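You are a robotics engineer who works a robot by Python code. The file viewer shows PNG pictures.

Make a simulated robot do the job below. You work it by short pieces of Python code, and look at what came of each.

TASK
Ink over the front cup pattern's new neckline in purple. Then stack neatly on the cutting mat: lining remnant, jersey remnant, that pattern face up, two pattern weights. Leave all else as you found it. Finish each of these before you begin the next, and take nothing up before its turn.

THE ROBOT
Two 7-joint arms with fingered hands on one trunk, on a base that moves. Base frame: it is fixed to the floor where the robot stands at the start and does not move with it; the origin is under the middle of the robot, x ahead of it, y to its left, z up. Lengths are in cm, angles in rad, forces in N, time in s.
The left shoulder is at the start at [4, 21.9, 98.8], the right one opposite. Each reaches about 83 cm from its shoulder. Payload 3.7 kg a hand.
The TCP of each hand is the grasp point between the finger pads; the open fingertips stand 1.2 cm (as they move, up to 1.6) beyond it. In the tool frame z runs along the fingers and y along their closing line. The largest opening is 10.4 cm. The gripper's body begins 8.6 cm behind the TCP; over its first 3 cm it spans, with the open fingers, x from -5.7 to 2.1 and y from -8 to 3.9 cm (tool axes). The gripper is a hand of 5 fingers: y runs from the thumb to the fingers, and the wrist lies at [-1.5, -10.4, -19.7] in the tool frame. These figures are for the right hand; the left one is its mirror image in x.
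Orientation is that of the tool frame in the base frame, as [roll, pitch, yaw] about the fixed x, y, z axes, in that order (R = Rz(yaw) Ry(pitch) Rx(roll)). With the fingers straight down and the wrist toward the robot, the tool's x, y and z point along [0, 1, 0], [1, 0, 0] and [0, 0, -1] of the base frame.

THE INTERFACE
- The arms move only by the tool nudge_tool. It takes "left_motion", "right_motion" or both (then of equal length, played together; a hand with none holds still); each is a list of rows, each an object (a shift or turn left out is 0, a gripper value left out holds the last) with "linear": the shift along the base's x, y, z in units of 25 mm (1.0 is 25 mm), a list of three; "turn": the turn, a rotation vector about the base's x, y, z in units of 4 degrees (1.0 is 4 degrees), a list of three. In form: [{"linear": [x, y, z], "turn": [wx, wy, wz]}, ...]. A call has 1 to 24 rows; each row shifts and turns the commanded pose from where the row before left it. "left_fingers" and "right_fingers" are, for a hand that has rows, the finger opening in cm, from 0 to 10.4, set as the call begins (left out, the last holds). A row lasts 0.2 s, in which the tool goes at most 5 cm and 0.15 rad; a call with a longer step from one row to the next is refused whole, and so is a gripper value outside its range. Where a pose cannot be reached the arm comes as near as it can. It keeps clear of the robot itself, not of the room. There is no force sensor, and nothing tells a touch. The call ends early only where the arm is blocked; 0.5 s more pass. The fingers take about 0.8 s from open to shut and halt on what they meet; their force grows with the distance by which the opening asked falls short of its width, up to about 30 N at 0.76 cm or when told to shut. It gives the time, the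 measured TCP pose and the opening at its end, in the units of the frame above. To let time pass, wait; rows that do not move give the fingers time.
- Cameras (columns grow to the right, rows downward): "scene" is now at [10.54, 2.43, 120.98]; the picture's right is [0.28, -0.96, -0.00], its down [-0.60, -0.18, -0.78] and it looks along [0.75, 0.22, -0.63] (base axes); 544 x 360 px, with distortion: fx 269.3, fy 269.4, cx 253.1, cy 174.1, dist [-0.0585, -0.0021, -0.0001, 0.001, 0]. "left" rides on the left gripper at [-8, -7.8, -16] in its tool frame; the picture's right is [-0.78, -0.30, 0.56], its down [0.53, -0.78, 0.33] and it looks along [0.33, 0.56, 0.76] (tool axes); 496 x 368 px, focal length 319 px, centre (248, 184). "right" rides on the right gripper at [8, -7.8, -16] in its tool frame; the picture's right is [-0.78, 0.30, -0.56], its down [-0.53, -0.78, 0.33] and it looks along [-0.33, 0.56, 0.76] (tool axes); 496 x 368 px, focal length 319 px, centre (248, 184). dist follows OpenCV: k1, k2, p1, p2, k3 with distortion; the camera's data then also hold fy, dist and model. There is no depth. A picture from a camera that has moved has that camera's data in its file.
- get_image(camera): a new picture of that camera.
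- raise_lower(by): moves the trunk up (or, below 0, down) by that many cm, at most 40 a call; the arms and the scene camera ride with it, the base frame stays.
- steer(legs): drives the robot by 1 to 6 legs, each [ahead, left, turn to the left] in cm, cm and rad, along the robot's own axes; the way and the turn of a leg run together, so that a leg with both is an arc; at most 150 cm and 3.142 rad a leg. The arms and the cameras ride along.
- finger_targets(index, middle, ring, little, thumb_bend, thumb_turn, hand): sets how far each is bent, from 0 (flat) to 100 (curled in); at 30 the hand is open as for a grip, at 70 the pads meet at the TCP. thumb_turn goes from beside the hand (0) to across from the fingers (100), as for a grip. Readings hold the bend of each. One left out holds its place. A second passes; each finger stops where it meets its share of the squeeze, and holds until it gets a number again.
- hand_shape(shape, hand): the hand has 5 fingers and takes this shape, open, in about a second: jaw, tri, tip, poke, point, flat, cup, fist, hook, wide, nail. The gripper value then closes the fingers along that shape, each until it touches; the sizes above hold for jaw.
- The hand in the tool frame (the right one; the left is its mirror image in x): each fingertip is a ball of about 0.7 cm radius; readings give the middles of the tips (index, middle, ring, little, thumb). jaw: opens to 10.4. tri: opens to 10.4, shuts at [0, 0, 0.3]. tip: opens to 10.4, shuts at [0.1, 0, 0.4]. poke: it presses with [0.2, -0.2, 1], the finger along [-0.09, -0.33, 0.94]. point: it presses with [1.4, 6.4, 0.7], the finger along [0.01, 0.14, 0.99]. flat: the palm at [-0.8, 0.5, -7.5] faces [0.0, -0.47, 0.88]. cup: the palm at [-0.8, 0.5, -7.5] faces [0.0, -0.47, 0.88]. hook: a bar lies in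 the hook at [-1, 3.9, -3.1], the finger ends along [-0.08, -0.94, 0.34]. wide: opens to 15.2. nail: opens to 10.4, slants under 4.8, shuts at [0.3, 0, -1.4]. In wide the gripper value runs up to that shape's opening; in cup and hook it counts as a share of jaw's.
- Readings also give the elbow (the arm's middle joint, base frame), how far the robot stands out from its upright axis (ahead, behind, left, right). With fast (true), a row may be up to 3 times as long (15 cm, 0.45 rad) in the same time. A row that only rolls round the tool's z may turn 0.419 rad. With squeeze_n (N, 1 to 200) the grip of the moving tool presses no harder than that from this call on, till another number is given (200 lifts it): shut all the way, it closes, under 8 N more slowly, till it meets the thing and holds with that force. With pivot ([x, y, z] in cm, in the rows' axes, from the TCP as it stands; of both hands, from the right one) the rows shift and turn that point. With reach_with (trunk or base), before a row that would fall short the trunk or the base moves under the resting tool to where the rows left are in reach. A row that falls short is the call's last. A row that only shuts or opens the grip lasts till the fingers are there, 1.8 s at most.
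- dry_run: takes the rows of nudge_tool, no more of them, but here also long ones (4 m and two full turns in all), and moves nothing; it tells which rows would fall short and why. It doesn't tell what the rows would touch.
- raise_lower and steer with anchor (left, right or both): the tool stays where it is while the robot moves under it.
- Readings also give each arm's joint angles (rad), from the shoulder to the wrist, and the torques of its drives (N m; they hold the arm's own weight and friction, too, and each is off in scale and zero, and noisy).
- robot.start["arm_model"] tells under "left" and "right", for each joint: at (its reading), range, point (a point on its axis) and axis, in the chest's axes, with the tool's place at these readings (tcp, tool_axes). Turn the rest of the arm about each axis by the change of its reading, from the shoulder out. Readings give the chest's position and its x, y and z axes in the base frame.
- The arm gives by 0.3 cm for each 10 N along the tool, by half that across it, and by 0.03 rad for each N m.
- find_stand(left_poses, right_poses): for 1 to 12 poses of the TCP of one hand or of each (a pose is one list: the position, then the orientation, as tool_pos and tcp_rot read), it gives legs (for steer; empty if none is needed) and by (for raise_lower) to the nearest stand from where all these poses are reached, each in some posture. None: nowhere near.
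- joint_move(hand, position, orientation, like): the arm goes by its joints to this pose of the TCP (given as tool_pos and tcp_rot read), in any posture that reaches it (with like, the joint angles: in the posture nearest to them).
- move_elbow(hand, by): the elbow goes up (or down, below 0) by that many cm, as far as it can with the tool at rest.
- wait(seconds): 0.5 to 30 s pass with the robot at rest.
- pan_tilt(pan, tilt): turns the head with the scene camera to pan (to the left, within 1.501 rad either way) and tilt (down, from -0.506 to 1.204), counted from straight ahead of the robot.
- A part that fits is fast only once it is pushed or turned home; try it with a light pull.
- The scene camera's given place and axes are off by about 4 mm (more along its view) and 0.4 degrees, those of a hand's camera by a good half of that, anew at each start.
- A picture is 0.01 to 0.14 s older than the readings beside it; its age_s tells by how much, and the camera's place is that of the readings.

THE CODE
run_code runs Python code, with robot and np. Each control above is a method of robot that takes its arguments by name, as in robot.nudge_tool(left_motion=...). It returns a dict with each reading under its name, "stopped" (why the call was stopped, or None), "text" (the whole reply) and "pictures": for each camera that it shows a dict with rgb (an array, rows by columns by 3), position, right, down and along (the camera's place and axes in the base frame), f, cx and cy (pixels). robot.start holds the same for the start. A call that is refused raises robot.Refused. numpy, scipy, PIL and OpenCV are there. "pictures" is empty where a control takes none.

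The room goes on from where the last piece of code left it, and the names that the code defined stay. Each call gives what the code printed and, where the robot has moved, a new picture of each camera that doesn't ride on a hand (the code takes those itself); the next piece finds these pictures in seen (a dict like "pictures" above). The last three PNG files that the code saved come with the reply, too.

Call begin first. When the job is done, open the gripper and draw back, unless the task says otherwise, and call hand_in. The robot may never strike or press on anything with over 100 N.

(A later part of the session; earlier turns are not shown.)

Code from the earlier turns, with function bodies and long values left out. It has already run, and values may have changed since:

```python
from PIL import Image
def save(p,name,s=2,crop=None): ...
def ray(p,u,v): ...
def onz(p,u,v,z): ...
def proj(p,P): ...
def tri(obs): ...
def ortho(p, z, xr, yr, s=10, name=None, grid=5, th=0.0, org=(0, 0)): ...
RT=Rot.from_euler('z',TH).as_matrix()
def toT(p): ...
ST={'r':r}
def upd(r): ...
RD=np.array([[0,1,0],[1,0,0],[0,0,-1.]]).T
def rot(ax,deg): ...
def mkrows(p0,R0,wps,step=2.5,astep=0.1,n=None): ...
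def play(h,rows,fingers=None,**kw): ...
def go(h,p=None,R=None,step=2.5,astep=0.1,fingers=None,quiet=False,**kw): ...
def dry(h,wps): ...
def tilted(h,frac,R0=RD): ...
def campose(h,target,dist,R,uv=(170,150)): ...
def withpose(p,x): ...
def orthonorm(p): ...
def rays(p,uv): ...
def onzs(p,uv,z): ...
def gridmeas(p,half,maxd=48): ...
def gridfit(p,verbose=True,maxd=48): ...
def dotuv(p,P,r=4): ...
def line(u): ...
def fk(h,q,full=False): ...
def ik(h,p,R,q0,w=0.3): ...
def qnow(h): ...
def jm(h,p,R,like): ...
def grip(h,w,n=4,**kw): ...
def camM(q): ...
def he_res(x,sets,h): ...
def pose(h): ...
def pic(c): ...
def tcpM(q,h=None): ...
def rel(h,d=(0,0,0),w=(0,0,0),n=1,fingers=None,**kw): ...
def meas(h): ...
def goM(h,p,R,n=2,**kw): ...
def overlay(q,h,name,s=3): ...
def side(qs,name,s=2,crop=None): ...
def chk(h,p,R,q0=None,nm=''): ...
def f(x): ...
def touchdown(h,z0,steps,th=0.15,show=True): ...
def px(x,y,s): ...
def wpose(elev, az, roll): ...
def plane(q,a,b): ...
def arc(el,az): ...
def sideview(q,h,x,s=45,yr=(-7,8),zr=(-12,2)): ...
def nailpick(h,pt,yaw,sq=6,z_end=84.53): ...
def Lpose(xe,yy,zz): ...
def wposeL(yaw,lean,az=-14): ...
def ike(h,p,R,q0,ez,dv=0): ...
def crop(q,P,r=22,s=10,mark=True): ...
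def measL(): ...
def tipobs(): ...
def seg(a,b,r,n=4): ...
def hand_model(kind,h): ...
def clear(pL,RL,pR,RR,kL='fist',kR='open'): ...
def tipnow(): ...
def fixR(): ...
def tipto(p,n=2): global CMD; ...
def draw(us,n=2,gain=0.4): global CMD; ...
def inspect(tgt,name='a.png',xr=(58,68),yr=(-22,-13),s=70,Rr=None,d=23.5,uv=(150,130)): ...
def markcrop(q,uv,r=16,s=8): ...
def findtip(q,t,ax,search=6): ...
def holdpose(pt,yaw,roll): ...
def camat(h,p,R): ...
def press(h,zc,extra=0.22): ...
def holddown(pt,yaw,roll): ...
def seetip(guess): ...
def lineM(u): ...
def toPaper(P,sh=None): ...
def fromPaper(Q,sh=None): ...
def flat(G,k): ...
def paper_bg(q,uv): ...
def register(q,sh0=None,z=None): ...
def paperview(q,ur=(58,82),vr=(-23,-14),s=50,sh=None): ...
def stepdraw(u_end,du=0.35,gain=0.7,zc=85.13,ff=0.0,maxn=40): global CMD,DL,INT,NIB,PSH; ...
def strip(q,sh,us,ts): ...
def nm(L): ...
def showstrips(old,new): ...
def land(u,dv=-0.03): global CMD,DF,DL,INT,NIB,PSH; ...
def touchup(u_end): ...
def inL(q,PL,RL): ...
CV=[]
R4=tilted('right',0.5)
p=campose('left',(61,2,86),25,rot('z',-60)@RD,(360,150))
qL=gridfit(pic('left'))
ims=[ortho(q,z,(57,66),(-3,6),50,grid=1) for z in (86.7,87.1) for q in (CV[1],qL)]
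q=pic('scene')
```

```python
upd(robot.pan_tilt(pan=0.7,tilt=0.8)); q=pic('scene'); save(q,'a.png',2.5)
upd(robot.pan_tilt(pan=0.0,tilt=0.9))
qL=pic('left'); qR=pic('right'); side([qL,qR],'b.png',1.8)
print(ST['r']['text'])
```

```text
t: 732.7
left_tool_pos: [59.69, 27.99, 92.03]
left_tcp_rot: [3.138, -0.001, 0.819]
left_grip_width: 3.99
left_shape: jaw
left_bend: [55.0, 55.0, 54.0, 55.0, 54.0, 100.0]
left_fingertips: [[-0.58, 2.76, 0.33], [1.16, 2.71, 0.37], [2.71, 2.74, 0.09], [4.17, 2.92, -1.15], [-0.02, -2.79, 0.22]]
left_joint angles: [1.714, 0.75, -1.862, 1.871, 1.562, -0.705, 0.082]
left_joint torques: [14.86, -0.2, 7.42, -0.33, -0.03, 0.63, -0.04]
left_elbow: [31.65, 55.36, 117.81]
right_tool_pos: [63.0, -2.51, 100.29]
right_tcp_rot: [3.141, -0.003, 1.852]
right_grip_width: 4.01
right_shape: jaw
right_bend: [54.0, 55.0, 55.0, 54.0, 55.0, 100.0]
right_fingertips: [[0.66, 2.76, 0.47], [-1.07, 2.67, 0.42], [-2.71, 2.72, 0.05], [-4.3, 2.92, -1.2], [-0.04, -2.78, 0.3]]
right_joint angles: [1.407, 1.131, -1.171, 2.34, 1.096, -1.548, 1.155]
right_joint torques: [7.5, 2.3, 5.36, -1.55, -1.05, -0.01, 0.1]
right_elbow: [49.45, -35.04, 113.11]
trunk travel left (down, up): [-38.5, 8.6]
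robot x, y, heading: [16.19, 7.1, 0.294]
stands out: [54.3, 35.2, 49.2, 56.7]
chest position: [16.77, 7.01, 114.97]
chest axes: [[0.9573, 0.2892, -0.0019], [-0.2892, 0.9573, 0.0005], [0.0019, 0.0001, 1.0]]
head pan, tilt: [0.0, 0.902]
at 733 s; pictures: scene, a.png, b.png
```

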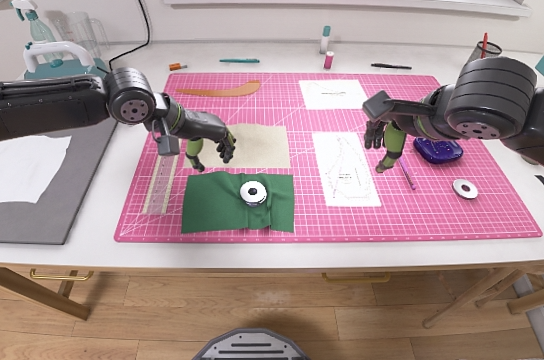

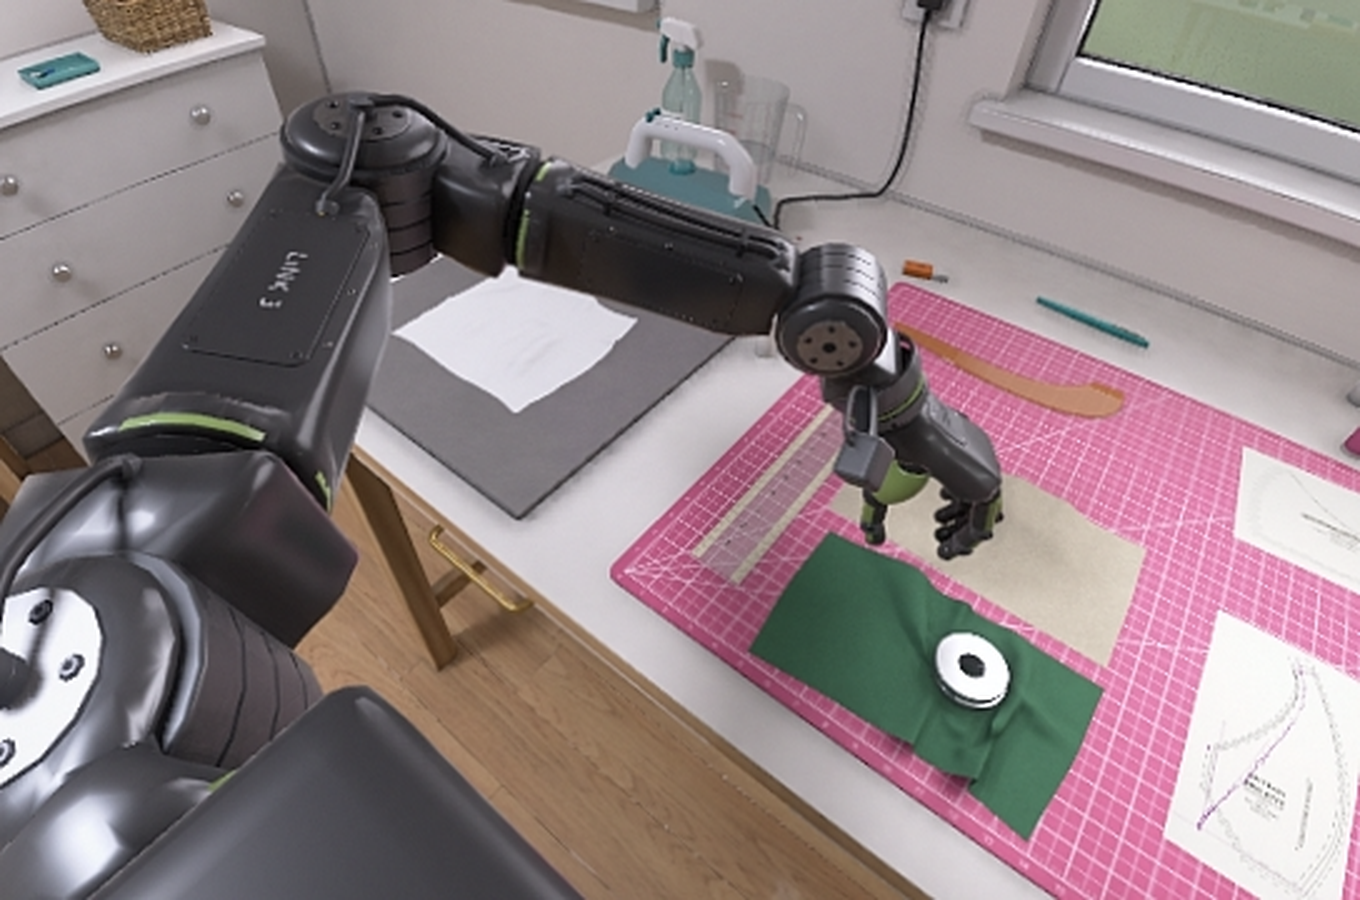

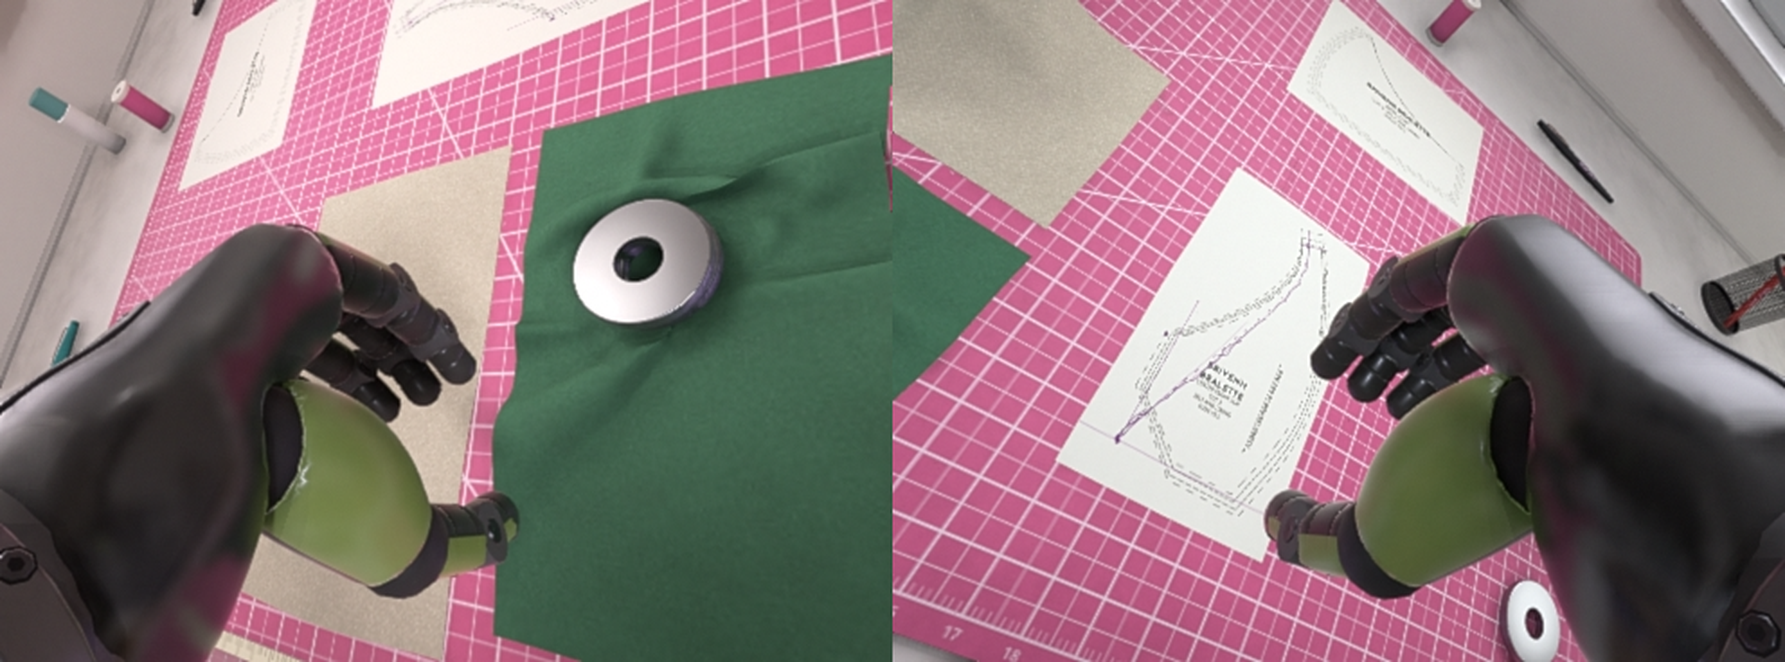

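```python
RLp=rot('x',-20)@rot('z',-90)@RD
tipL=np.array([1.1,5.6,0.3])
pL=np.array([61.3,7.5,86.1])-RLp@tipL
chk('left',pL,RLp); chk('left',pL+[0,0,5],RLp)
for pt,yaw in [((61.15,1.57),90),((61.15,1.57),60),((54.5,-12.5),60),((54.5,-12.5),45),((54.5,-33),45),((54.5,-33),20),((54.5,-33),0)]:
    p,R=holdpose(pt,yaw,0); chk('right',p,R,nm=str((pt,yaw)))
print(robot.start['arm_model']['right'])
```

```text
left [ 1.09  0.93 -1.42  1.71  2.2  -0.81 -1.26] 0.02 elbow [ 40.1  48.2 105.7]
 left [ 1.2   0.97 -1.43  1.78  2.22 -0.84 -1.16] 0.02 elbow [ 40.2  48.9 108.3]
((61.15, 1.57), 90) right [ 1.03  0.65 -1.12  1.71  1.55 -1.21 -0.68] 0.02 elbow [ 45.1 -37.7 102.2]
((61.15, 1.57), 60) right [ 1.15  0.81 -1.39  2.06  1.12 -0.96  0.22] 0.01 elbow [ 43.4 -41.6 105.8]
((54.5, -12.5), 60) right [ 1.06  1.36 -1.38  2.27  1.39 -0.77 -0.17] 0.02 elbow [ 29.7 -50.6 111.2]
((54.5, -12.5), 45) right [ 1.08  1.39 -1.46  2.42  0.99 -0.78  0.39] 0.01 elbow [ 28.9 -50.8 111.6]
((54.5, -33), 45) right [ 1.47  1.79 -1.81  2.    1.93 -0.75 -0.83] 0.03 elbow [ 17.  -51.4 115. ]
((54.5, -33), 20) right [ 1.16  1.89 -1.63  2.27  1.28 -0.51  0.14] 0.02 elbow [ 14.5 -50.7 118.1]
((54.5, -33), 0) right [ 1.16  1.87 -1.68  2.46  0.66 -0.72  1.01] 0.01 elbow [ 15.2 -50.9 117.7]
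{'at': [1.58965, 0.81402, -0.85399, 2.01516, -1.86837, 1.9422, -2.14955], 'range': [[-1.15192, 2.96706], [-0.40143, 2.56563], [-2.56563, 2.56563], [0.03491, 2.51327], [-2.86234, 2.86234], [-2.00713, 2.00713], [-3.00197, 3.00197]], 'point': [[3.83, -15.06, 0.07], [3.83, -21.91, 0.07], [10.36, -28.83, 0.2], [26.67, -43.94, 1.85], [30.13, -37.5, 8.05], [33.86, -21.97, 19.93], [37.18, -21.97, 15.55]], 'axis': [[0.0, -1.0, 0.0001], [0.0206, -0.0001, -0.9998], [0.6864, -0.7271, 0.0142], [-0.4931, -0.451, 0.744], [0.1875, 0.78, 0.5971], [-0.6676, 0.5471, -0.505], [0.6033, 0.0002, -0.7975]], 'slides': [False, False, False, False, False, False, False], 'tcp': [44.35, -20.46, 0.23], 'tool_axes': [[-0.0001, 1.0, 0.0002], [1.0, 0.0001, 0.0019], [0.0019, 0.0002, -1.0]]}
at 733 s; pictures: none, as the robot has not moved
```

```python
rel('left',(0,0,3),n=3)
r=upd(robot.hand_shape(shape='hook',hand='left'))
r=upd(robot.finger_targets(index=32,middle=32,ring=32,little=25,hand='left')); print(r['left_fingertips'])
r=upd(robot.hand_shape(shape='point',hand='right')); print(r['right_fingertips'])
go('left',pL+[0,0,4],RLp)
q,P,R=meas('left'); print(P); 
for t in ST['r']['left_fingertips']: print(P+R@np.array(t))
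save(q,'a.png',2)
```

```text
[[-0.56, 1.88, -0.38], [1.16, 4.97, 0.25], [2.72, 3.98, -0.44], [4.36, 2.72, -2.0], [-4.82, 4.75, -4.22]]
[[1.4, 6.71, -0.22], [-0.99, -0.74, -5.51], [-2.57, -1.07, -5.85], [-3.79, -1.0, -6.25], [1.93, 3.17, -2.57]]
left at [60.047 13.138 88.63 ] err [-0.153  0.273  0.163] ang 0.49 w 4.84
[60.115 13.013 88.584]
[59.431  7.832 90.133]
[61.159  7.532 90.18 ]
[62.791  7.65  90.521]
[64.822  8.214 92.539]
[55.299 10.041 94.203]
at 740 s; pictures: scene, a.png
```

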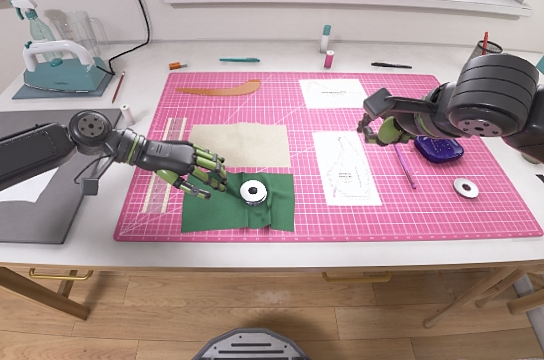

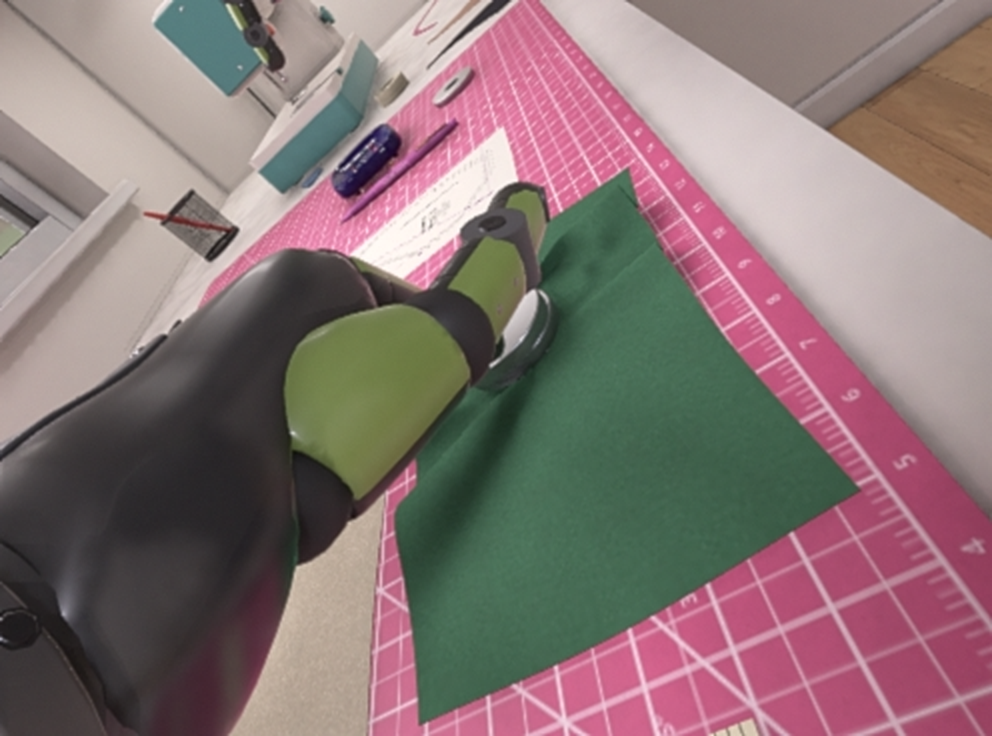

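```python
rel('left',(0,0,-3.3),n=4)
q,P,R=meas('left'); tips=np.array([P+R@np.array(t) for t in ST['r']['left_fingertips']]); print(P,tips[:3])
zc=P[2]-(tips[:2,2].min()-86.15)
q=press('left',zc,extra=0.3)
q,P,R=meas('left'); print(np.array([P+R@np.array(t) for t in ST['r']['left_fingertips']])[:3], ST['r']['left_bend'])
print(ST['r']['right_fingertips'])
p,Rr=holdpose((61.15,1.57),60,0)
print(clear(*pose('left'),p,Rr,'open','open'))
go('right',p+[0,-3,7],Rr)
go('right',p+[0,0,3.0],Rr)
qR,P,R=meas('right'); print(P+R@np.array(ST['r']['right_fingertips'][0]))
side([pic('left'),qR],'a.png',2)
```

```text
[60.179 12.961 85.223] [[59.501  7.777 86.767]
 [61.23   7.48  86.815]
 [62.861  7.601 87.158]]
press: zc 84.61 before 84.64 after 84.44
[[59.599  7.581 85.998]
 [61.259  7.454 86.049]
 [62.89   7.574 86.392]] [32.0, 32.0, 32.0, 25.0, 77.0, 21.0]
[[1.42, 6.17, -0.01], [-1.0, -0.69, -5.68], [-2.45, -1.01, -6.19], [-3.69, -0.93, -6.68], [1.78, 3.09, -2.67]]
4.631417641772261
right at [59.18  -7.392 92.89 ] err [-0.005  0.202 -0.165] ang 0.43 w 0.0
right at [59.097 -4.382 89.2  ] err [-0.088  0.211  0.145] ang 0.63 w 0.0
[60.865  1.567 89.196]
at 747 s; pictures: scene, a.png
```

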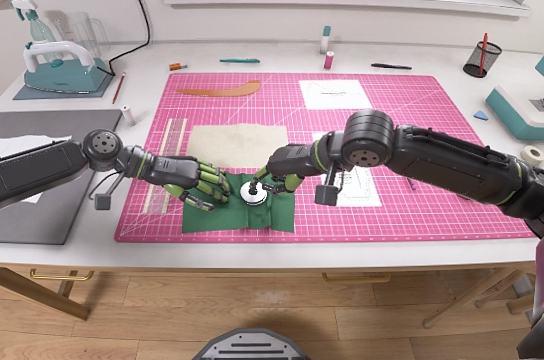

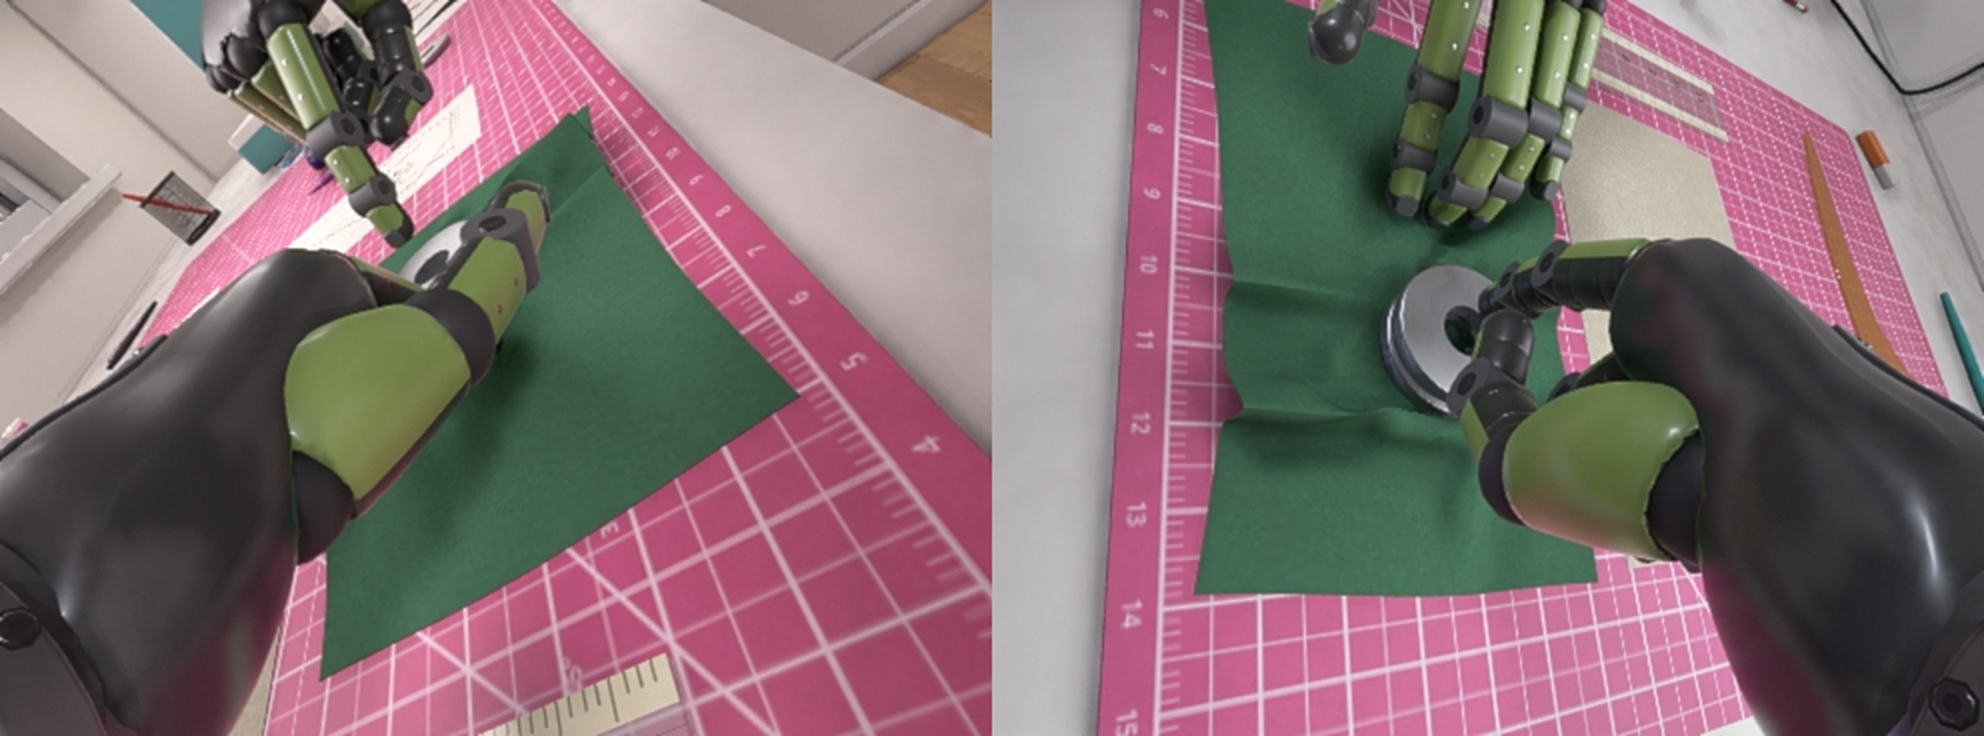

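```python
print(onz(qR,235.5,164.5,87.0))
e=ortho(qR,87.0,(56,66),(-4,7),60,'b.png',grid=1)
tipR=np.array(ST['r']['right_fingertips'][0])
tg=np.array([61.1,1.5,88.2])
q=goM('right',tg-Rr@tipR,Rr,step=0.6)
q,P,R=touchdown('right',88.2,(0.4,0.4,0.4,0.35,0.3),th=0.2)
print(P+R@np.array(ST['r']['right_fingertips'][0]))
side([pic('left'),q],'a.png',2)
```

```text
[61.018  1.571 87.   ]
M [59.356 -4.698 88.229] err [ 0.111 -0.144  0.039] rot [-0.085  0.188 -0.331]
87.8 [59.388 -4.728 87.734] [9.51, 2.68, 5.75, 1.82, -0.32, 0.4, 0.14]
87.4 [59.335 -4.671 87.342] [9.51, 2.04, 5.75, 1.68, -0.33, 0.43, 0.15]
87.0 [59.391 -4.665 86.875] [9.56, 2.27, 5.92, 1.54, -0.31, 0.34, 0.15]
86.65 [59.358 -4.668 86.596] [9.58, 3.34, 5.79, 1.56, -0.29, 0.41, 0.09]
86.35 [59.346 -4.66  86.309] [9.69, 2.16, 5.86, 1.54, -0.31, 0.41, 0.1]
[61.234  1.383 86.305]
at 754 s; pictures: scene, b.png, a.png
```

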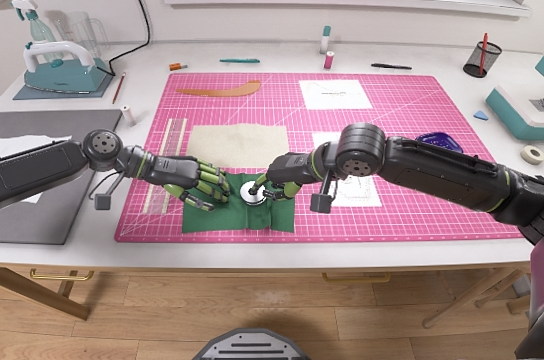

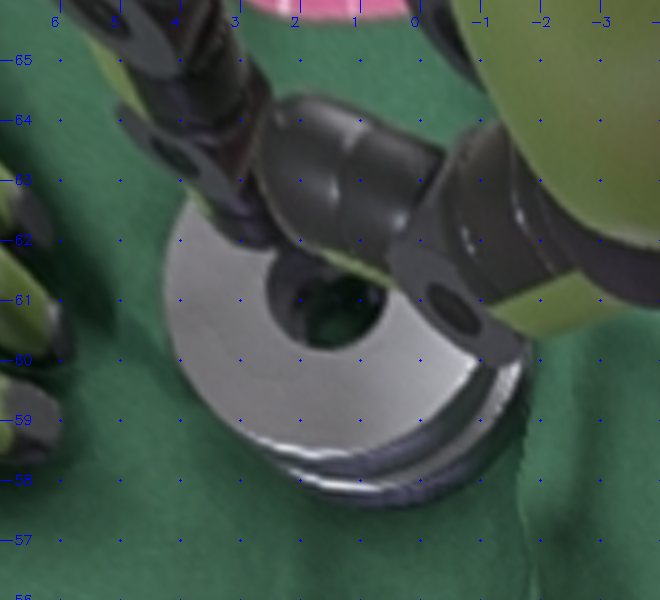

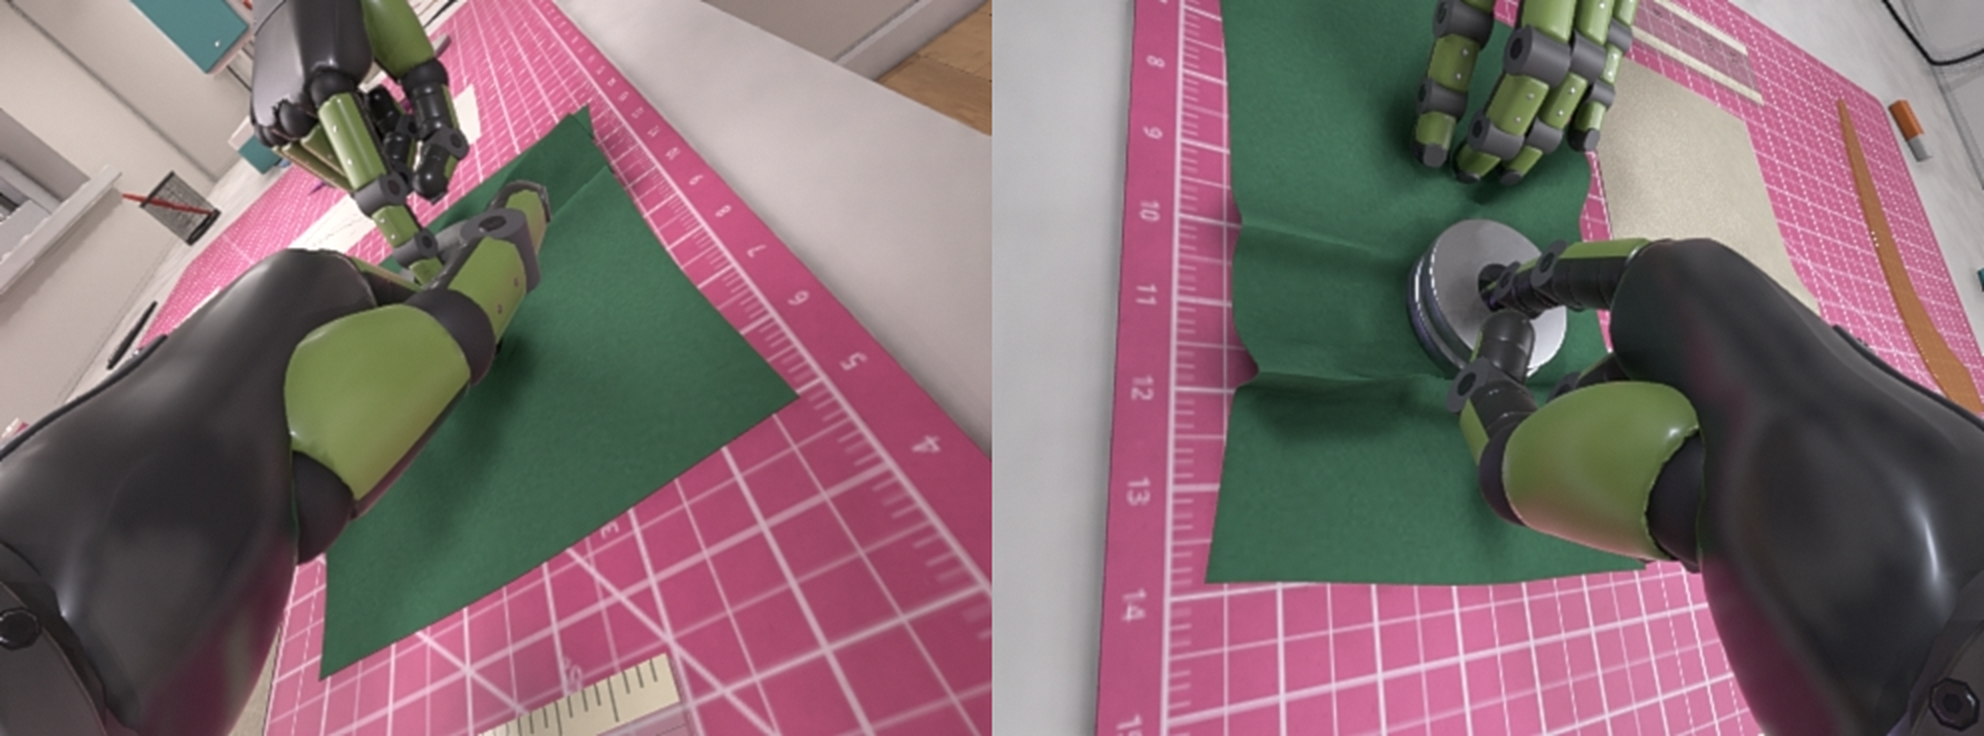

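```python
rel('right',(-1.7,-3.6,-0.05),n=8)
q,P,R=meas('right'); print(P+R@np.array(ST['r']['right_fingertips'][0]))
side([pic('left'),q],'a.png',2)
qs=pic('scene'); save(qs,'b.png',5,(170,140,370,260))
```

```text
[59.678 -2.103 86.503]
at 756 s; pictures: scene, a.png, b.png
```

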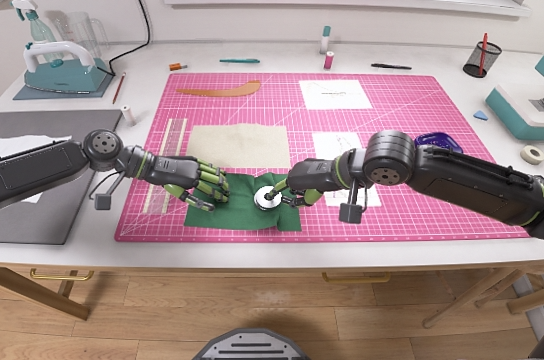

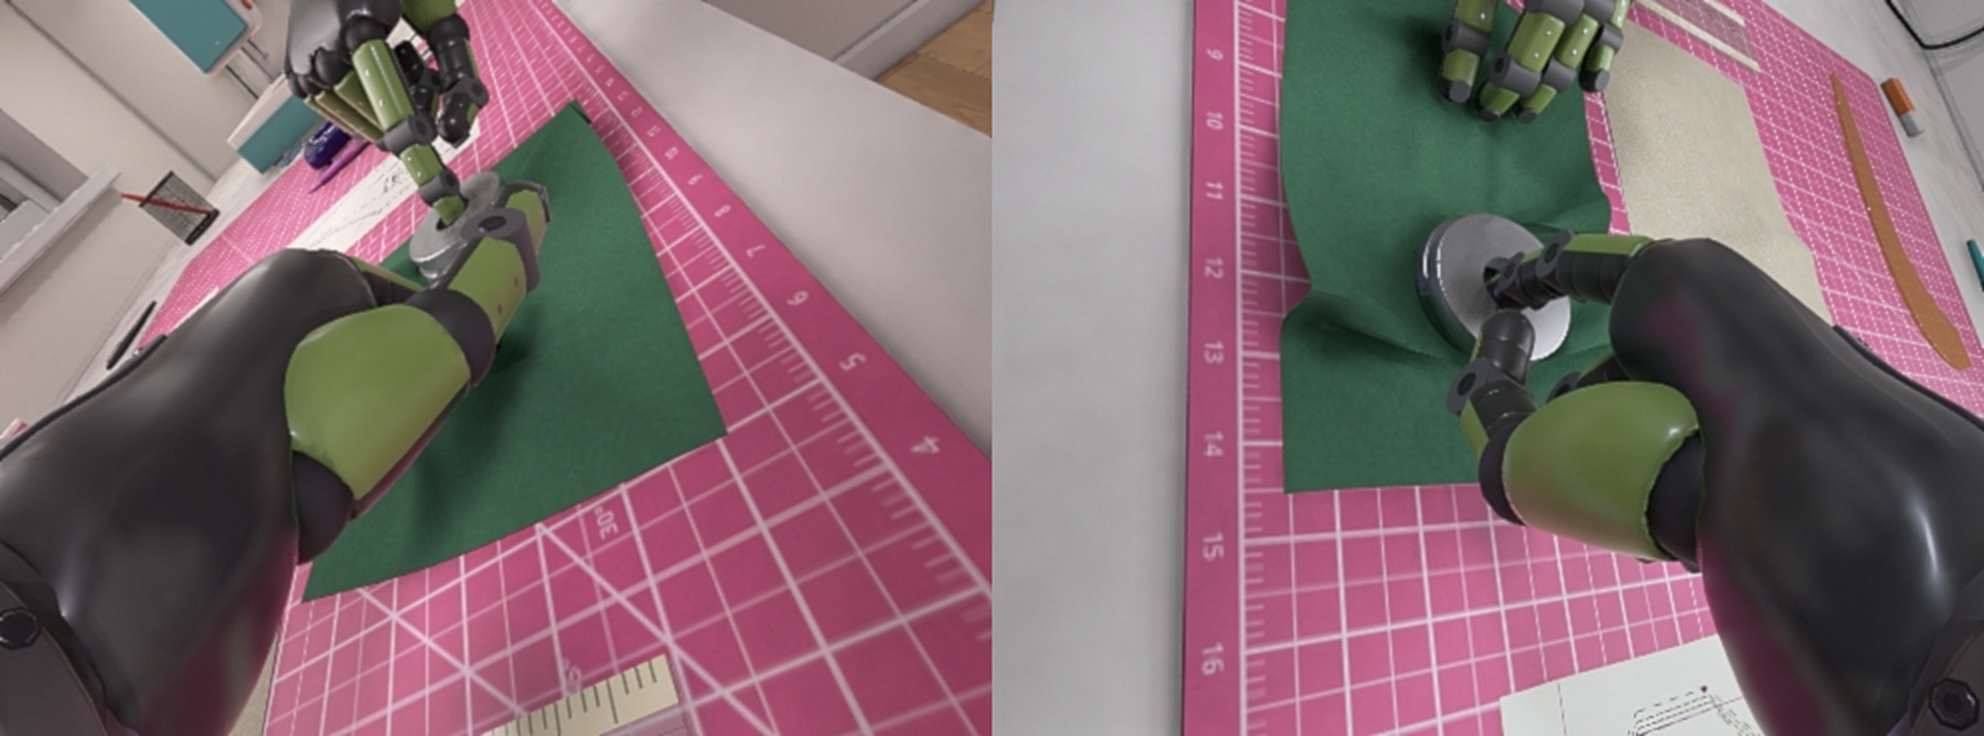

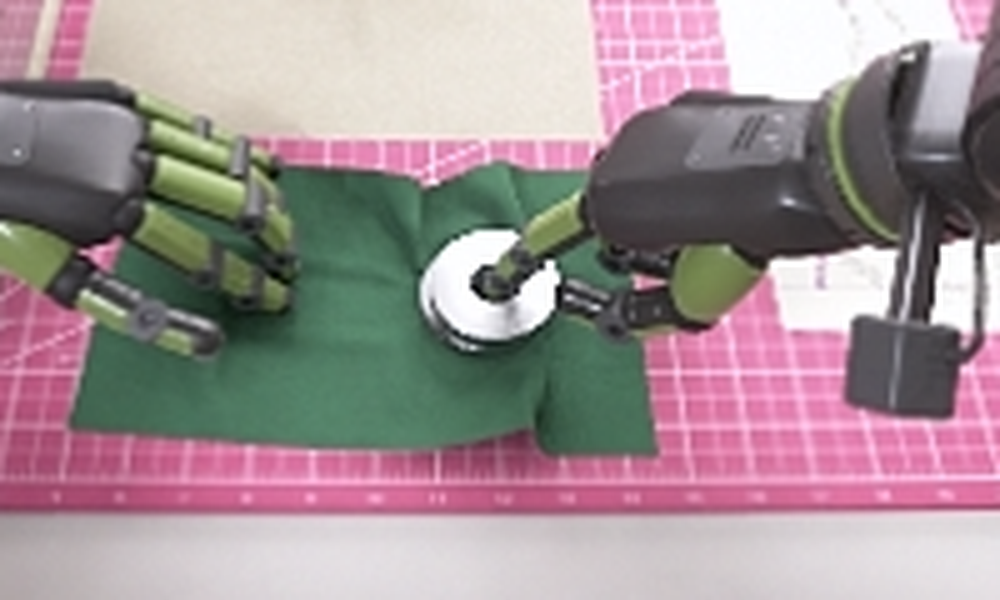

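```python
rel('left',(0,0,-0.2),n=2)
q,P,R=meas('left'); print(P,ST['r']['left_joint torques'])
rel('right',(-1.8,-4.0,-0.15),n=8)
q,P,R=meas('right'); print(P+R@np.array(ST['r']['right_fingertips'][0]))
side([pic('left'),q],'a.png',2)
qs=pic('scene'); save(qs,'b.png',5,(170,140,370,260))
```

```text
[60.185 12.962 84.334] [11.06, 2.8, 6.28, 1.22, 0.16, 0.04, -0.15]
[58.082 -5.771 86.45 ]
at 760 s; pictures: scene, a.png, b.png
```

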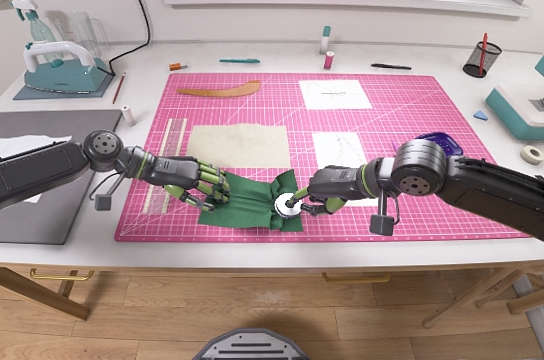

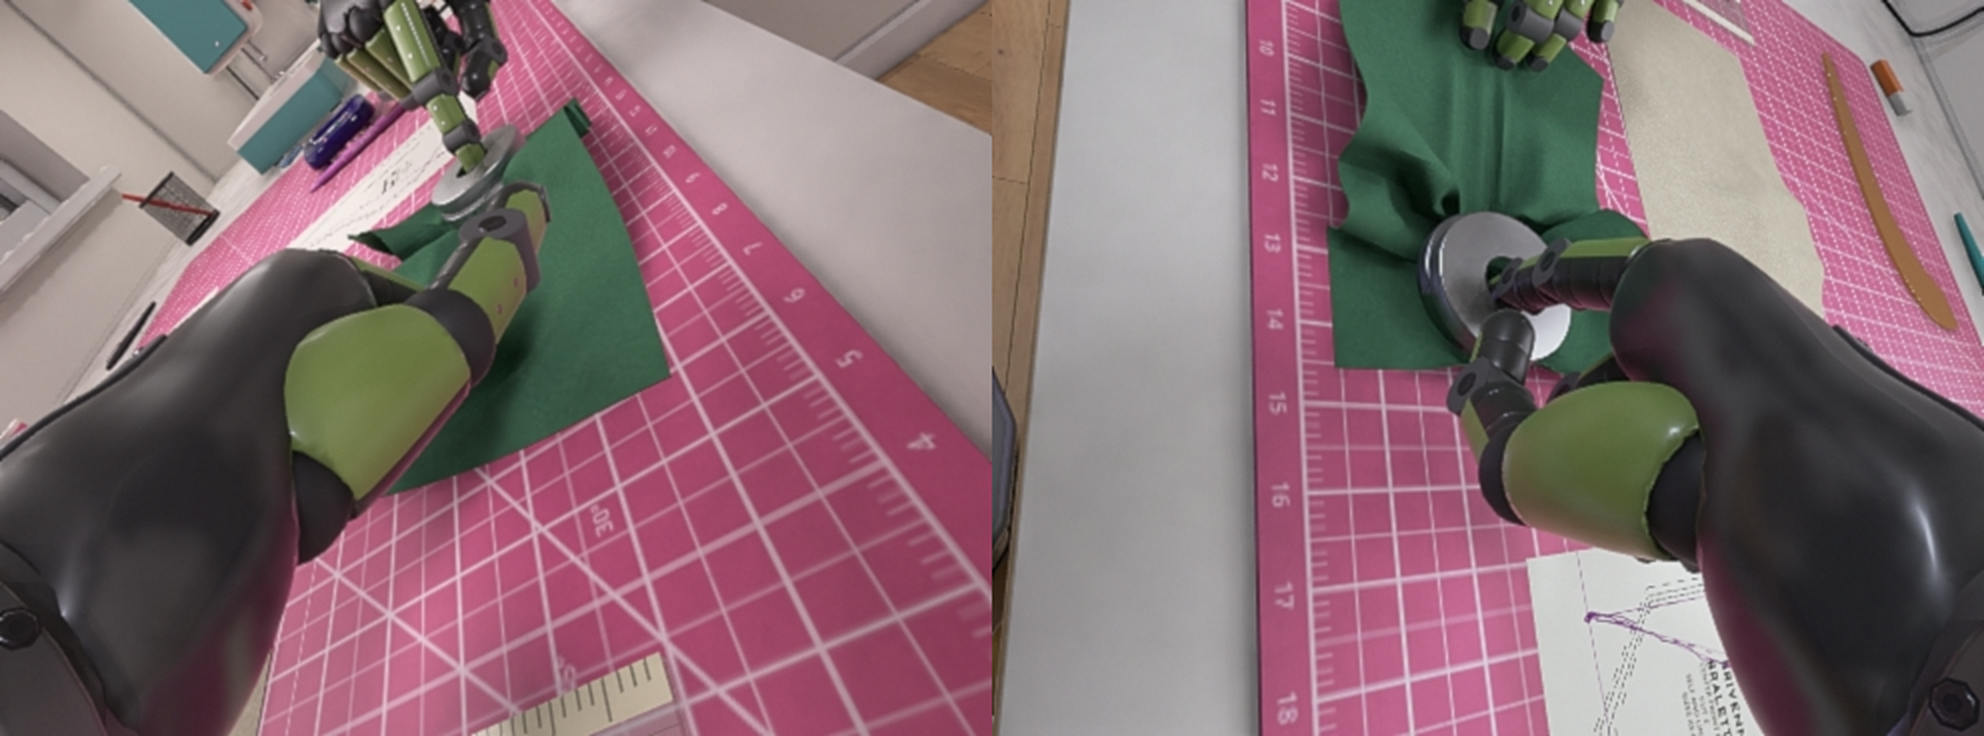

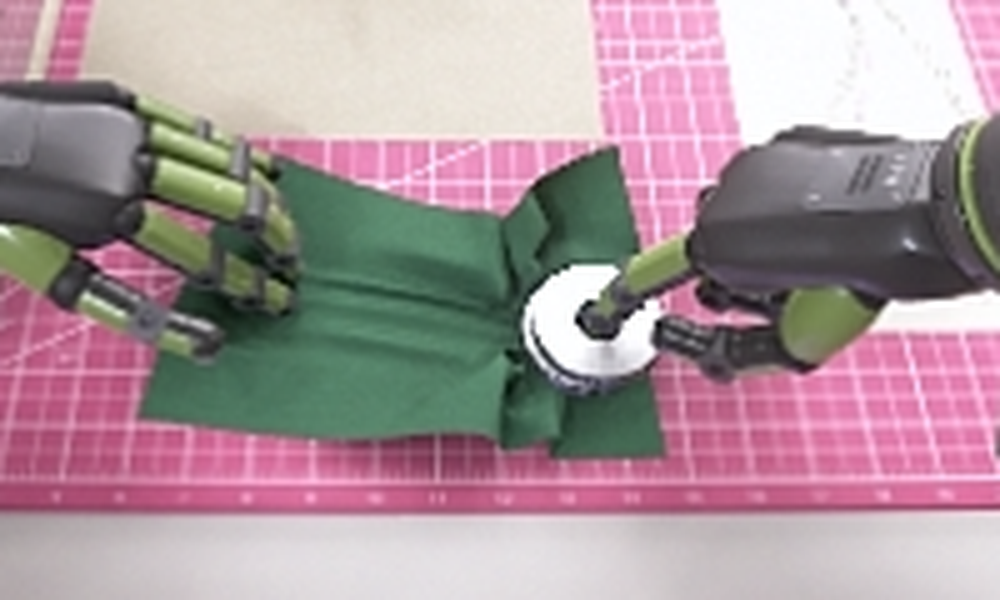

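```python
def tipsW(h):
    q,P,R=meas(h); return q,P,R,np.array([P+R@np.array(t) for t in ST['r'][h+'_fingertips']])
q,P,R,T=tipsW('left'); print(P,pose('left')[0],T[:3],ST['r']['left_bend'],ST['r']['left_fingertips'],ST['r']['left_joint torques'])
for i in range(2):
    rel('left',(0,0,-0.2),n=2)
    q,P,R,T=tipsW('left'); print(P,pose('left')[0],T[:3],ST['r']['left_bend'],ST['r']['left_fingertips'],ST['r']['left_joint torques'])
qs=pic('scene'); save(qs,'b.png',5,(170,140,370,260))
```

```text
[60.16  12.939 84.253] [60.171 12.996 84.25 ] [[59.545  7.468 86.001]
 [61.194  7.308 85.937]
 [62.836  7.584 86.211]] [31.0, 30.0, 32.0, 25.0, 77.0, 21.0] [[-0.59, 5.74, 0.27], [1.06, 5.86, 0.38], [2.7, 5.69, 0.02], [4.72, 5.85, -2.08], [-4.82, 4.75, -4.22]] [12.97, 3.15, 5.86, 0.57, 0.09, -0.01, -0.03]
[60.147 12.976 84.168] [60.21  13.089 84.17 ] [[59.537  7.512 85.942]
 [61.177  7.33  85.984]
 [62.828  7.634 86.153]] [31.0, 30.0, 32.0, 25.0, 77.0, 21.0] [[-0.59, 5.74, 0.27], [1.05, 5.92, 0.29], [2.7, 5.69, 0.02], [4.72, 5.85, -2.08], [-4.82, 4.75, -4.22]] [11.0, 3.29, 4.91, 0.43, -0.14, -0.12, -0.16]
[60.147 13.031 84.098] [60.142 13.141 84.16 ] [[59.486  7.403 85.89 ]
 [61.205  7.223 85.911]
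 [62.827  7.693 86.094]] [30.0, 29.0, 32.0, 25.0, 77.0, 21.0] [[-0.64, 5.9, 0.32], [1.08, 6.07, 0.36], [2.7, 5.69, 0.02], [4.72, 5.85, -2.08], [-4.82, 4.75, -4.22]] [10.44, 2.95, 4.85, 1.07, -0.23, -0.08, -0.12]
at 763 s; pictures: scene, b.png
```

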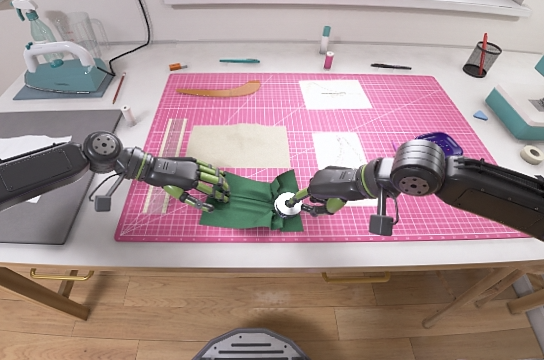

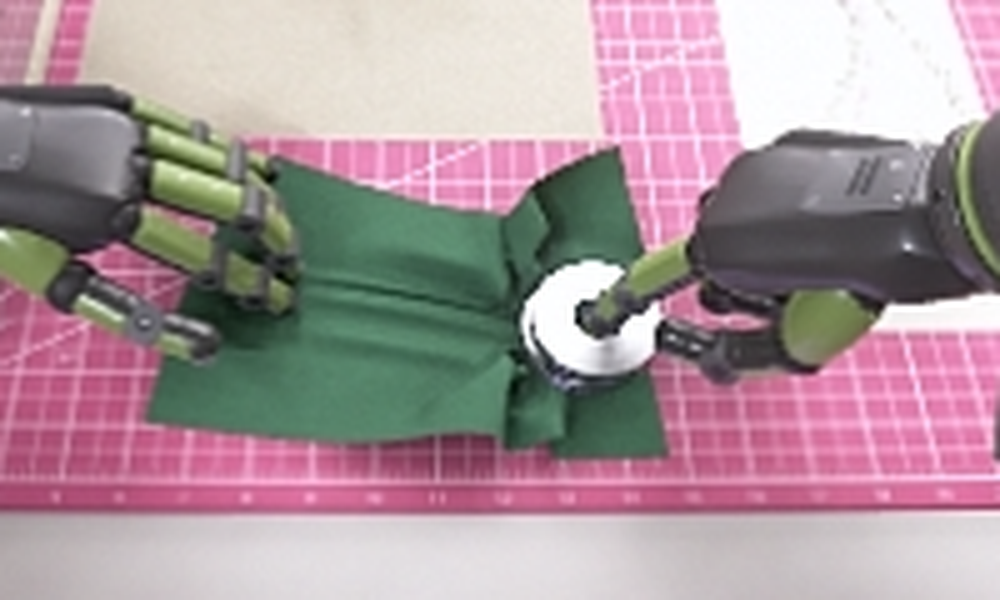

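```python
q,P,R,T=tipsW('right'); print(P,T[0],ST['r']['right_bend'],ST['r']['right_fingertips'][0],ST['r']['right_joint torques'])
q0=q; l0=pic('left')
rel('right',(0.1,0.2,0.45),n=2)
q,P,R,T=tipsW('right'); print(P,T[0],ST['r']['right_bend'],ST['r']['right_fingertips'][0],ST['r']['right_joint torques'])
l1=pic('left')
side([l0,l1],'a.png',5,(150,20,330,160))
side([q0,q],'b.png',4,(150,60,350,220))
```

```text
[ 55.964 -12.334  86.099] [58.043 -6.24  86.147] [29.0, 100.0, 100.0, 100.0, 99.0, 87.0] [1.28, 6.31, -0.05] [7.28, 6.27, 5.38, 1.18, -0.11, 0.15, 0.1]
[ 56.065 -12.158  86.49 ] [58.066 -6.171 86.43 ] [29.0, 100.0, 100.0, 100.0, 99.0, 87.0] [1.29, 6.18, 0.05] [8.03, 4.77, 5.78, 0.74, -0.12, 0.17, 0.07]
at 764 s; pictures: scene, a.png, b.png
```

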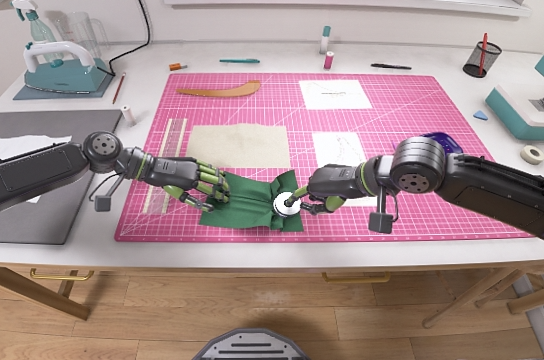

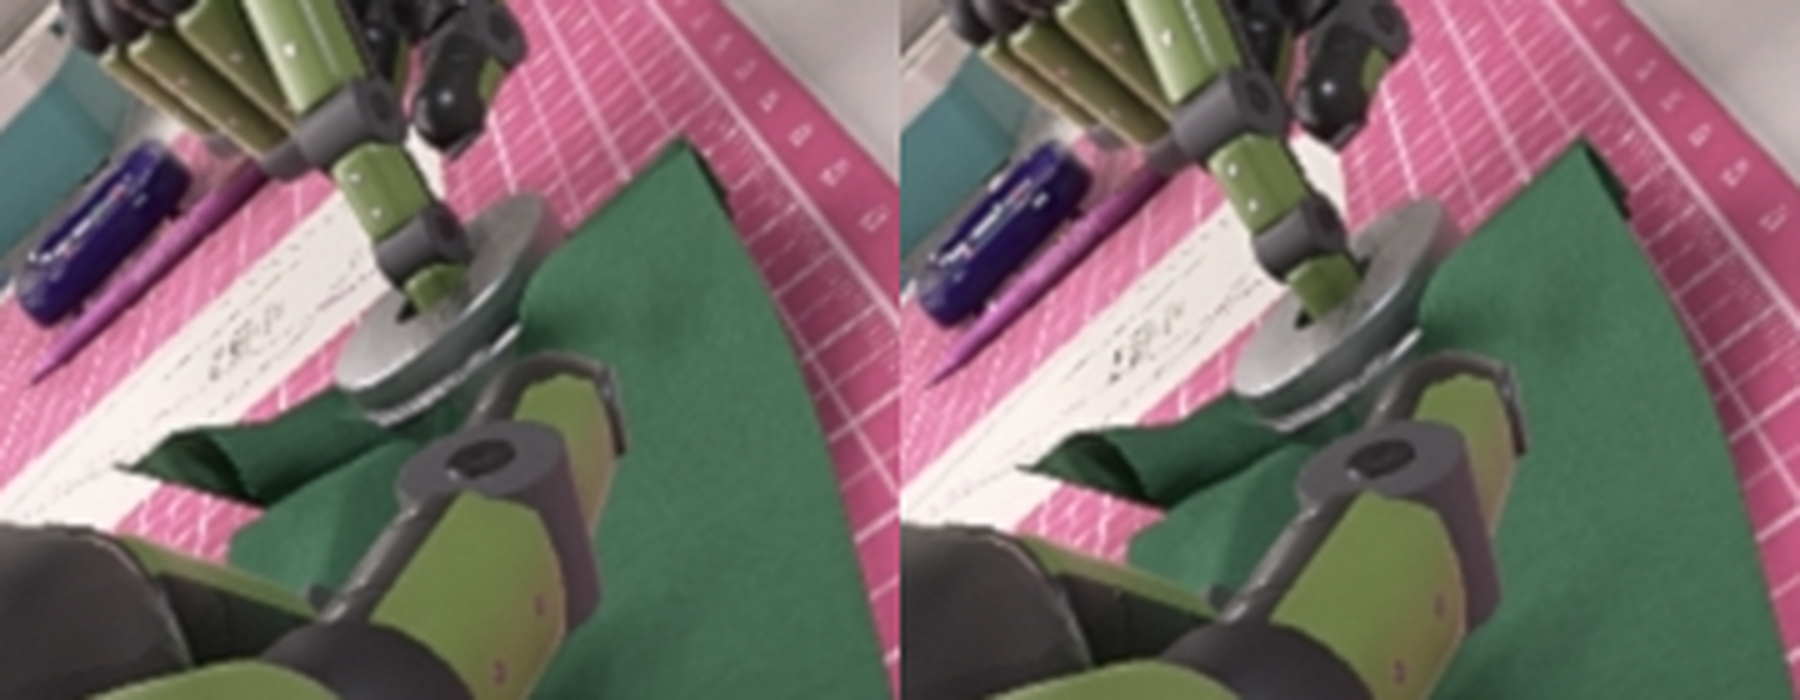

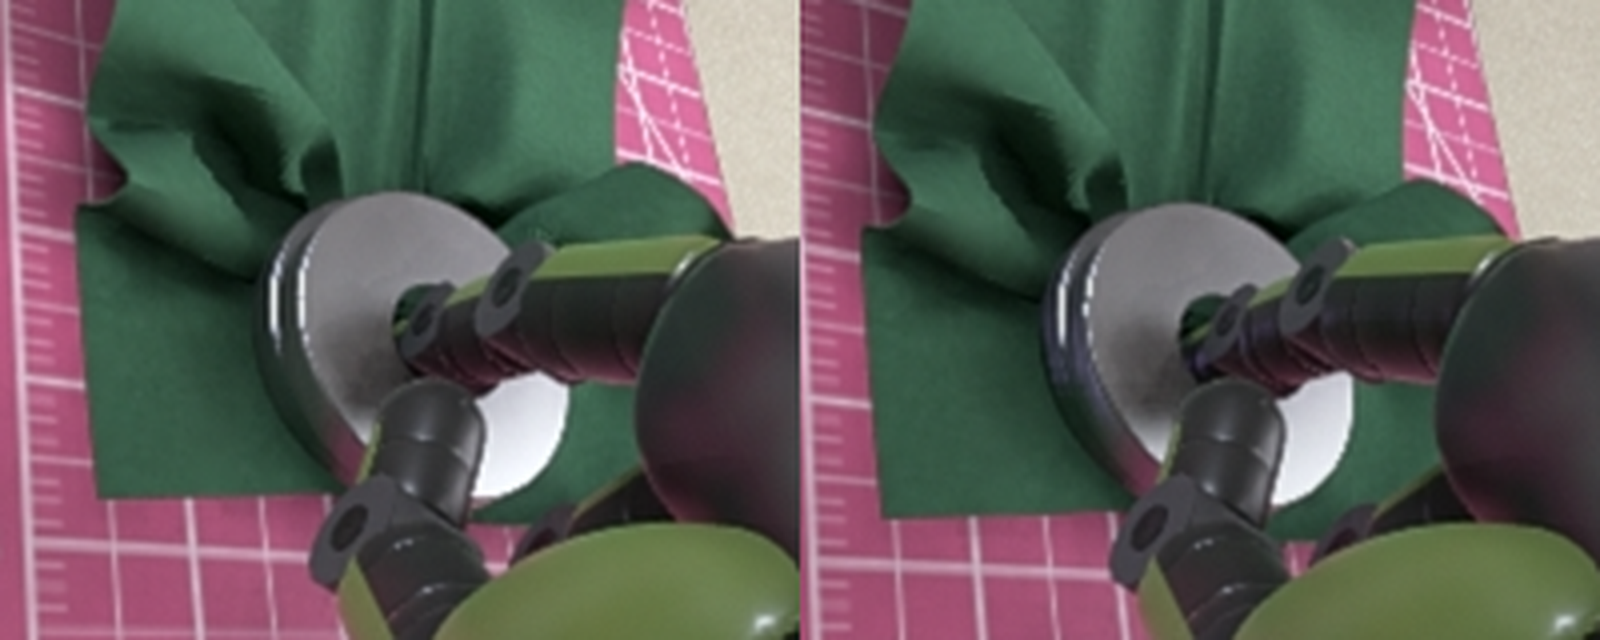

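```python
rel('right',(-2.0,-2.8,0),n=10)
q,P,R,T=tipsW('right'); print(P,T[0],ST['r']['right_bend'],ST['r']['right_fingertips'][0],ST['r']['right_joint torques'])
side([pic('left'),q],'a.png',2)
qs=pic('scene'); save(qs,'b.png',5,(170,140,370,260))
```

```text
[ 54.048 -14.989  86.452] [56.007 -8.919 86.47 ] [29.0, 100.0, 100.0, 100.0, 99.0, 87.0] [1.37, 6.23, -0.03] [6.86, 5.1, 5.48, 1.29, 0.0, 0.28, 0.13]
at 768 s; pictures: scene, a.png, b.png
```

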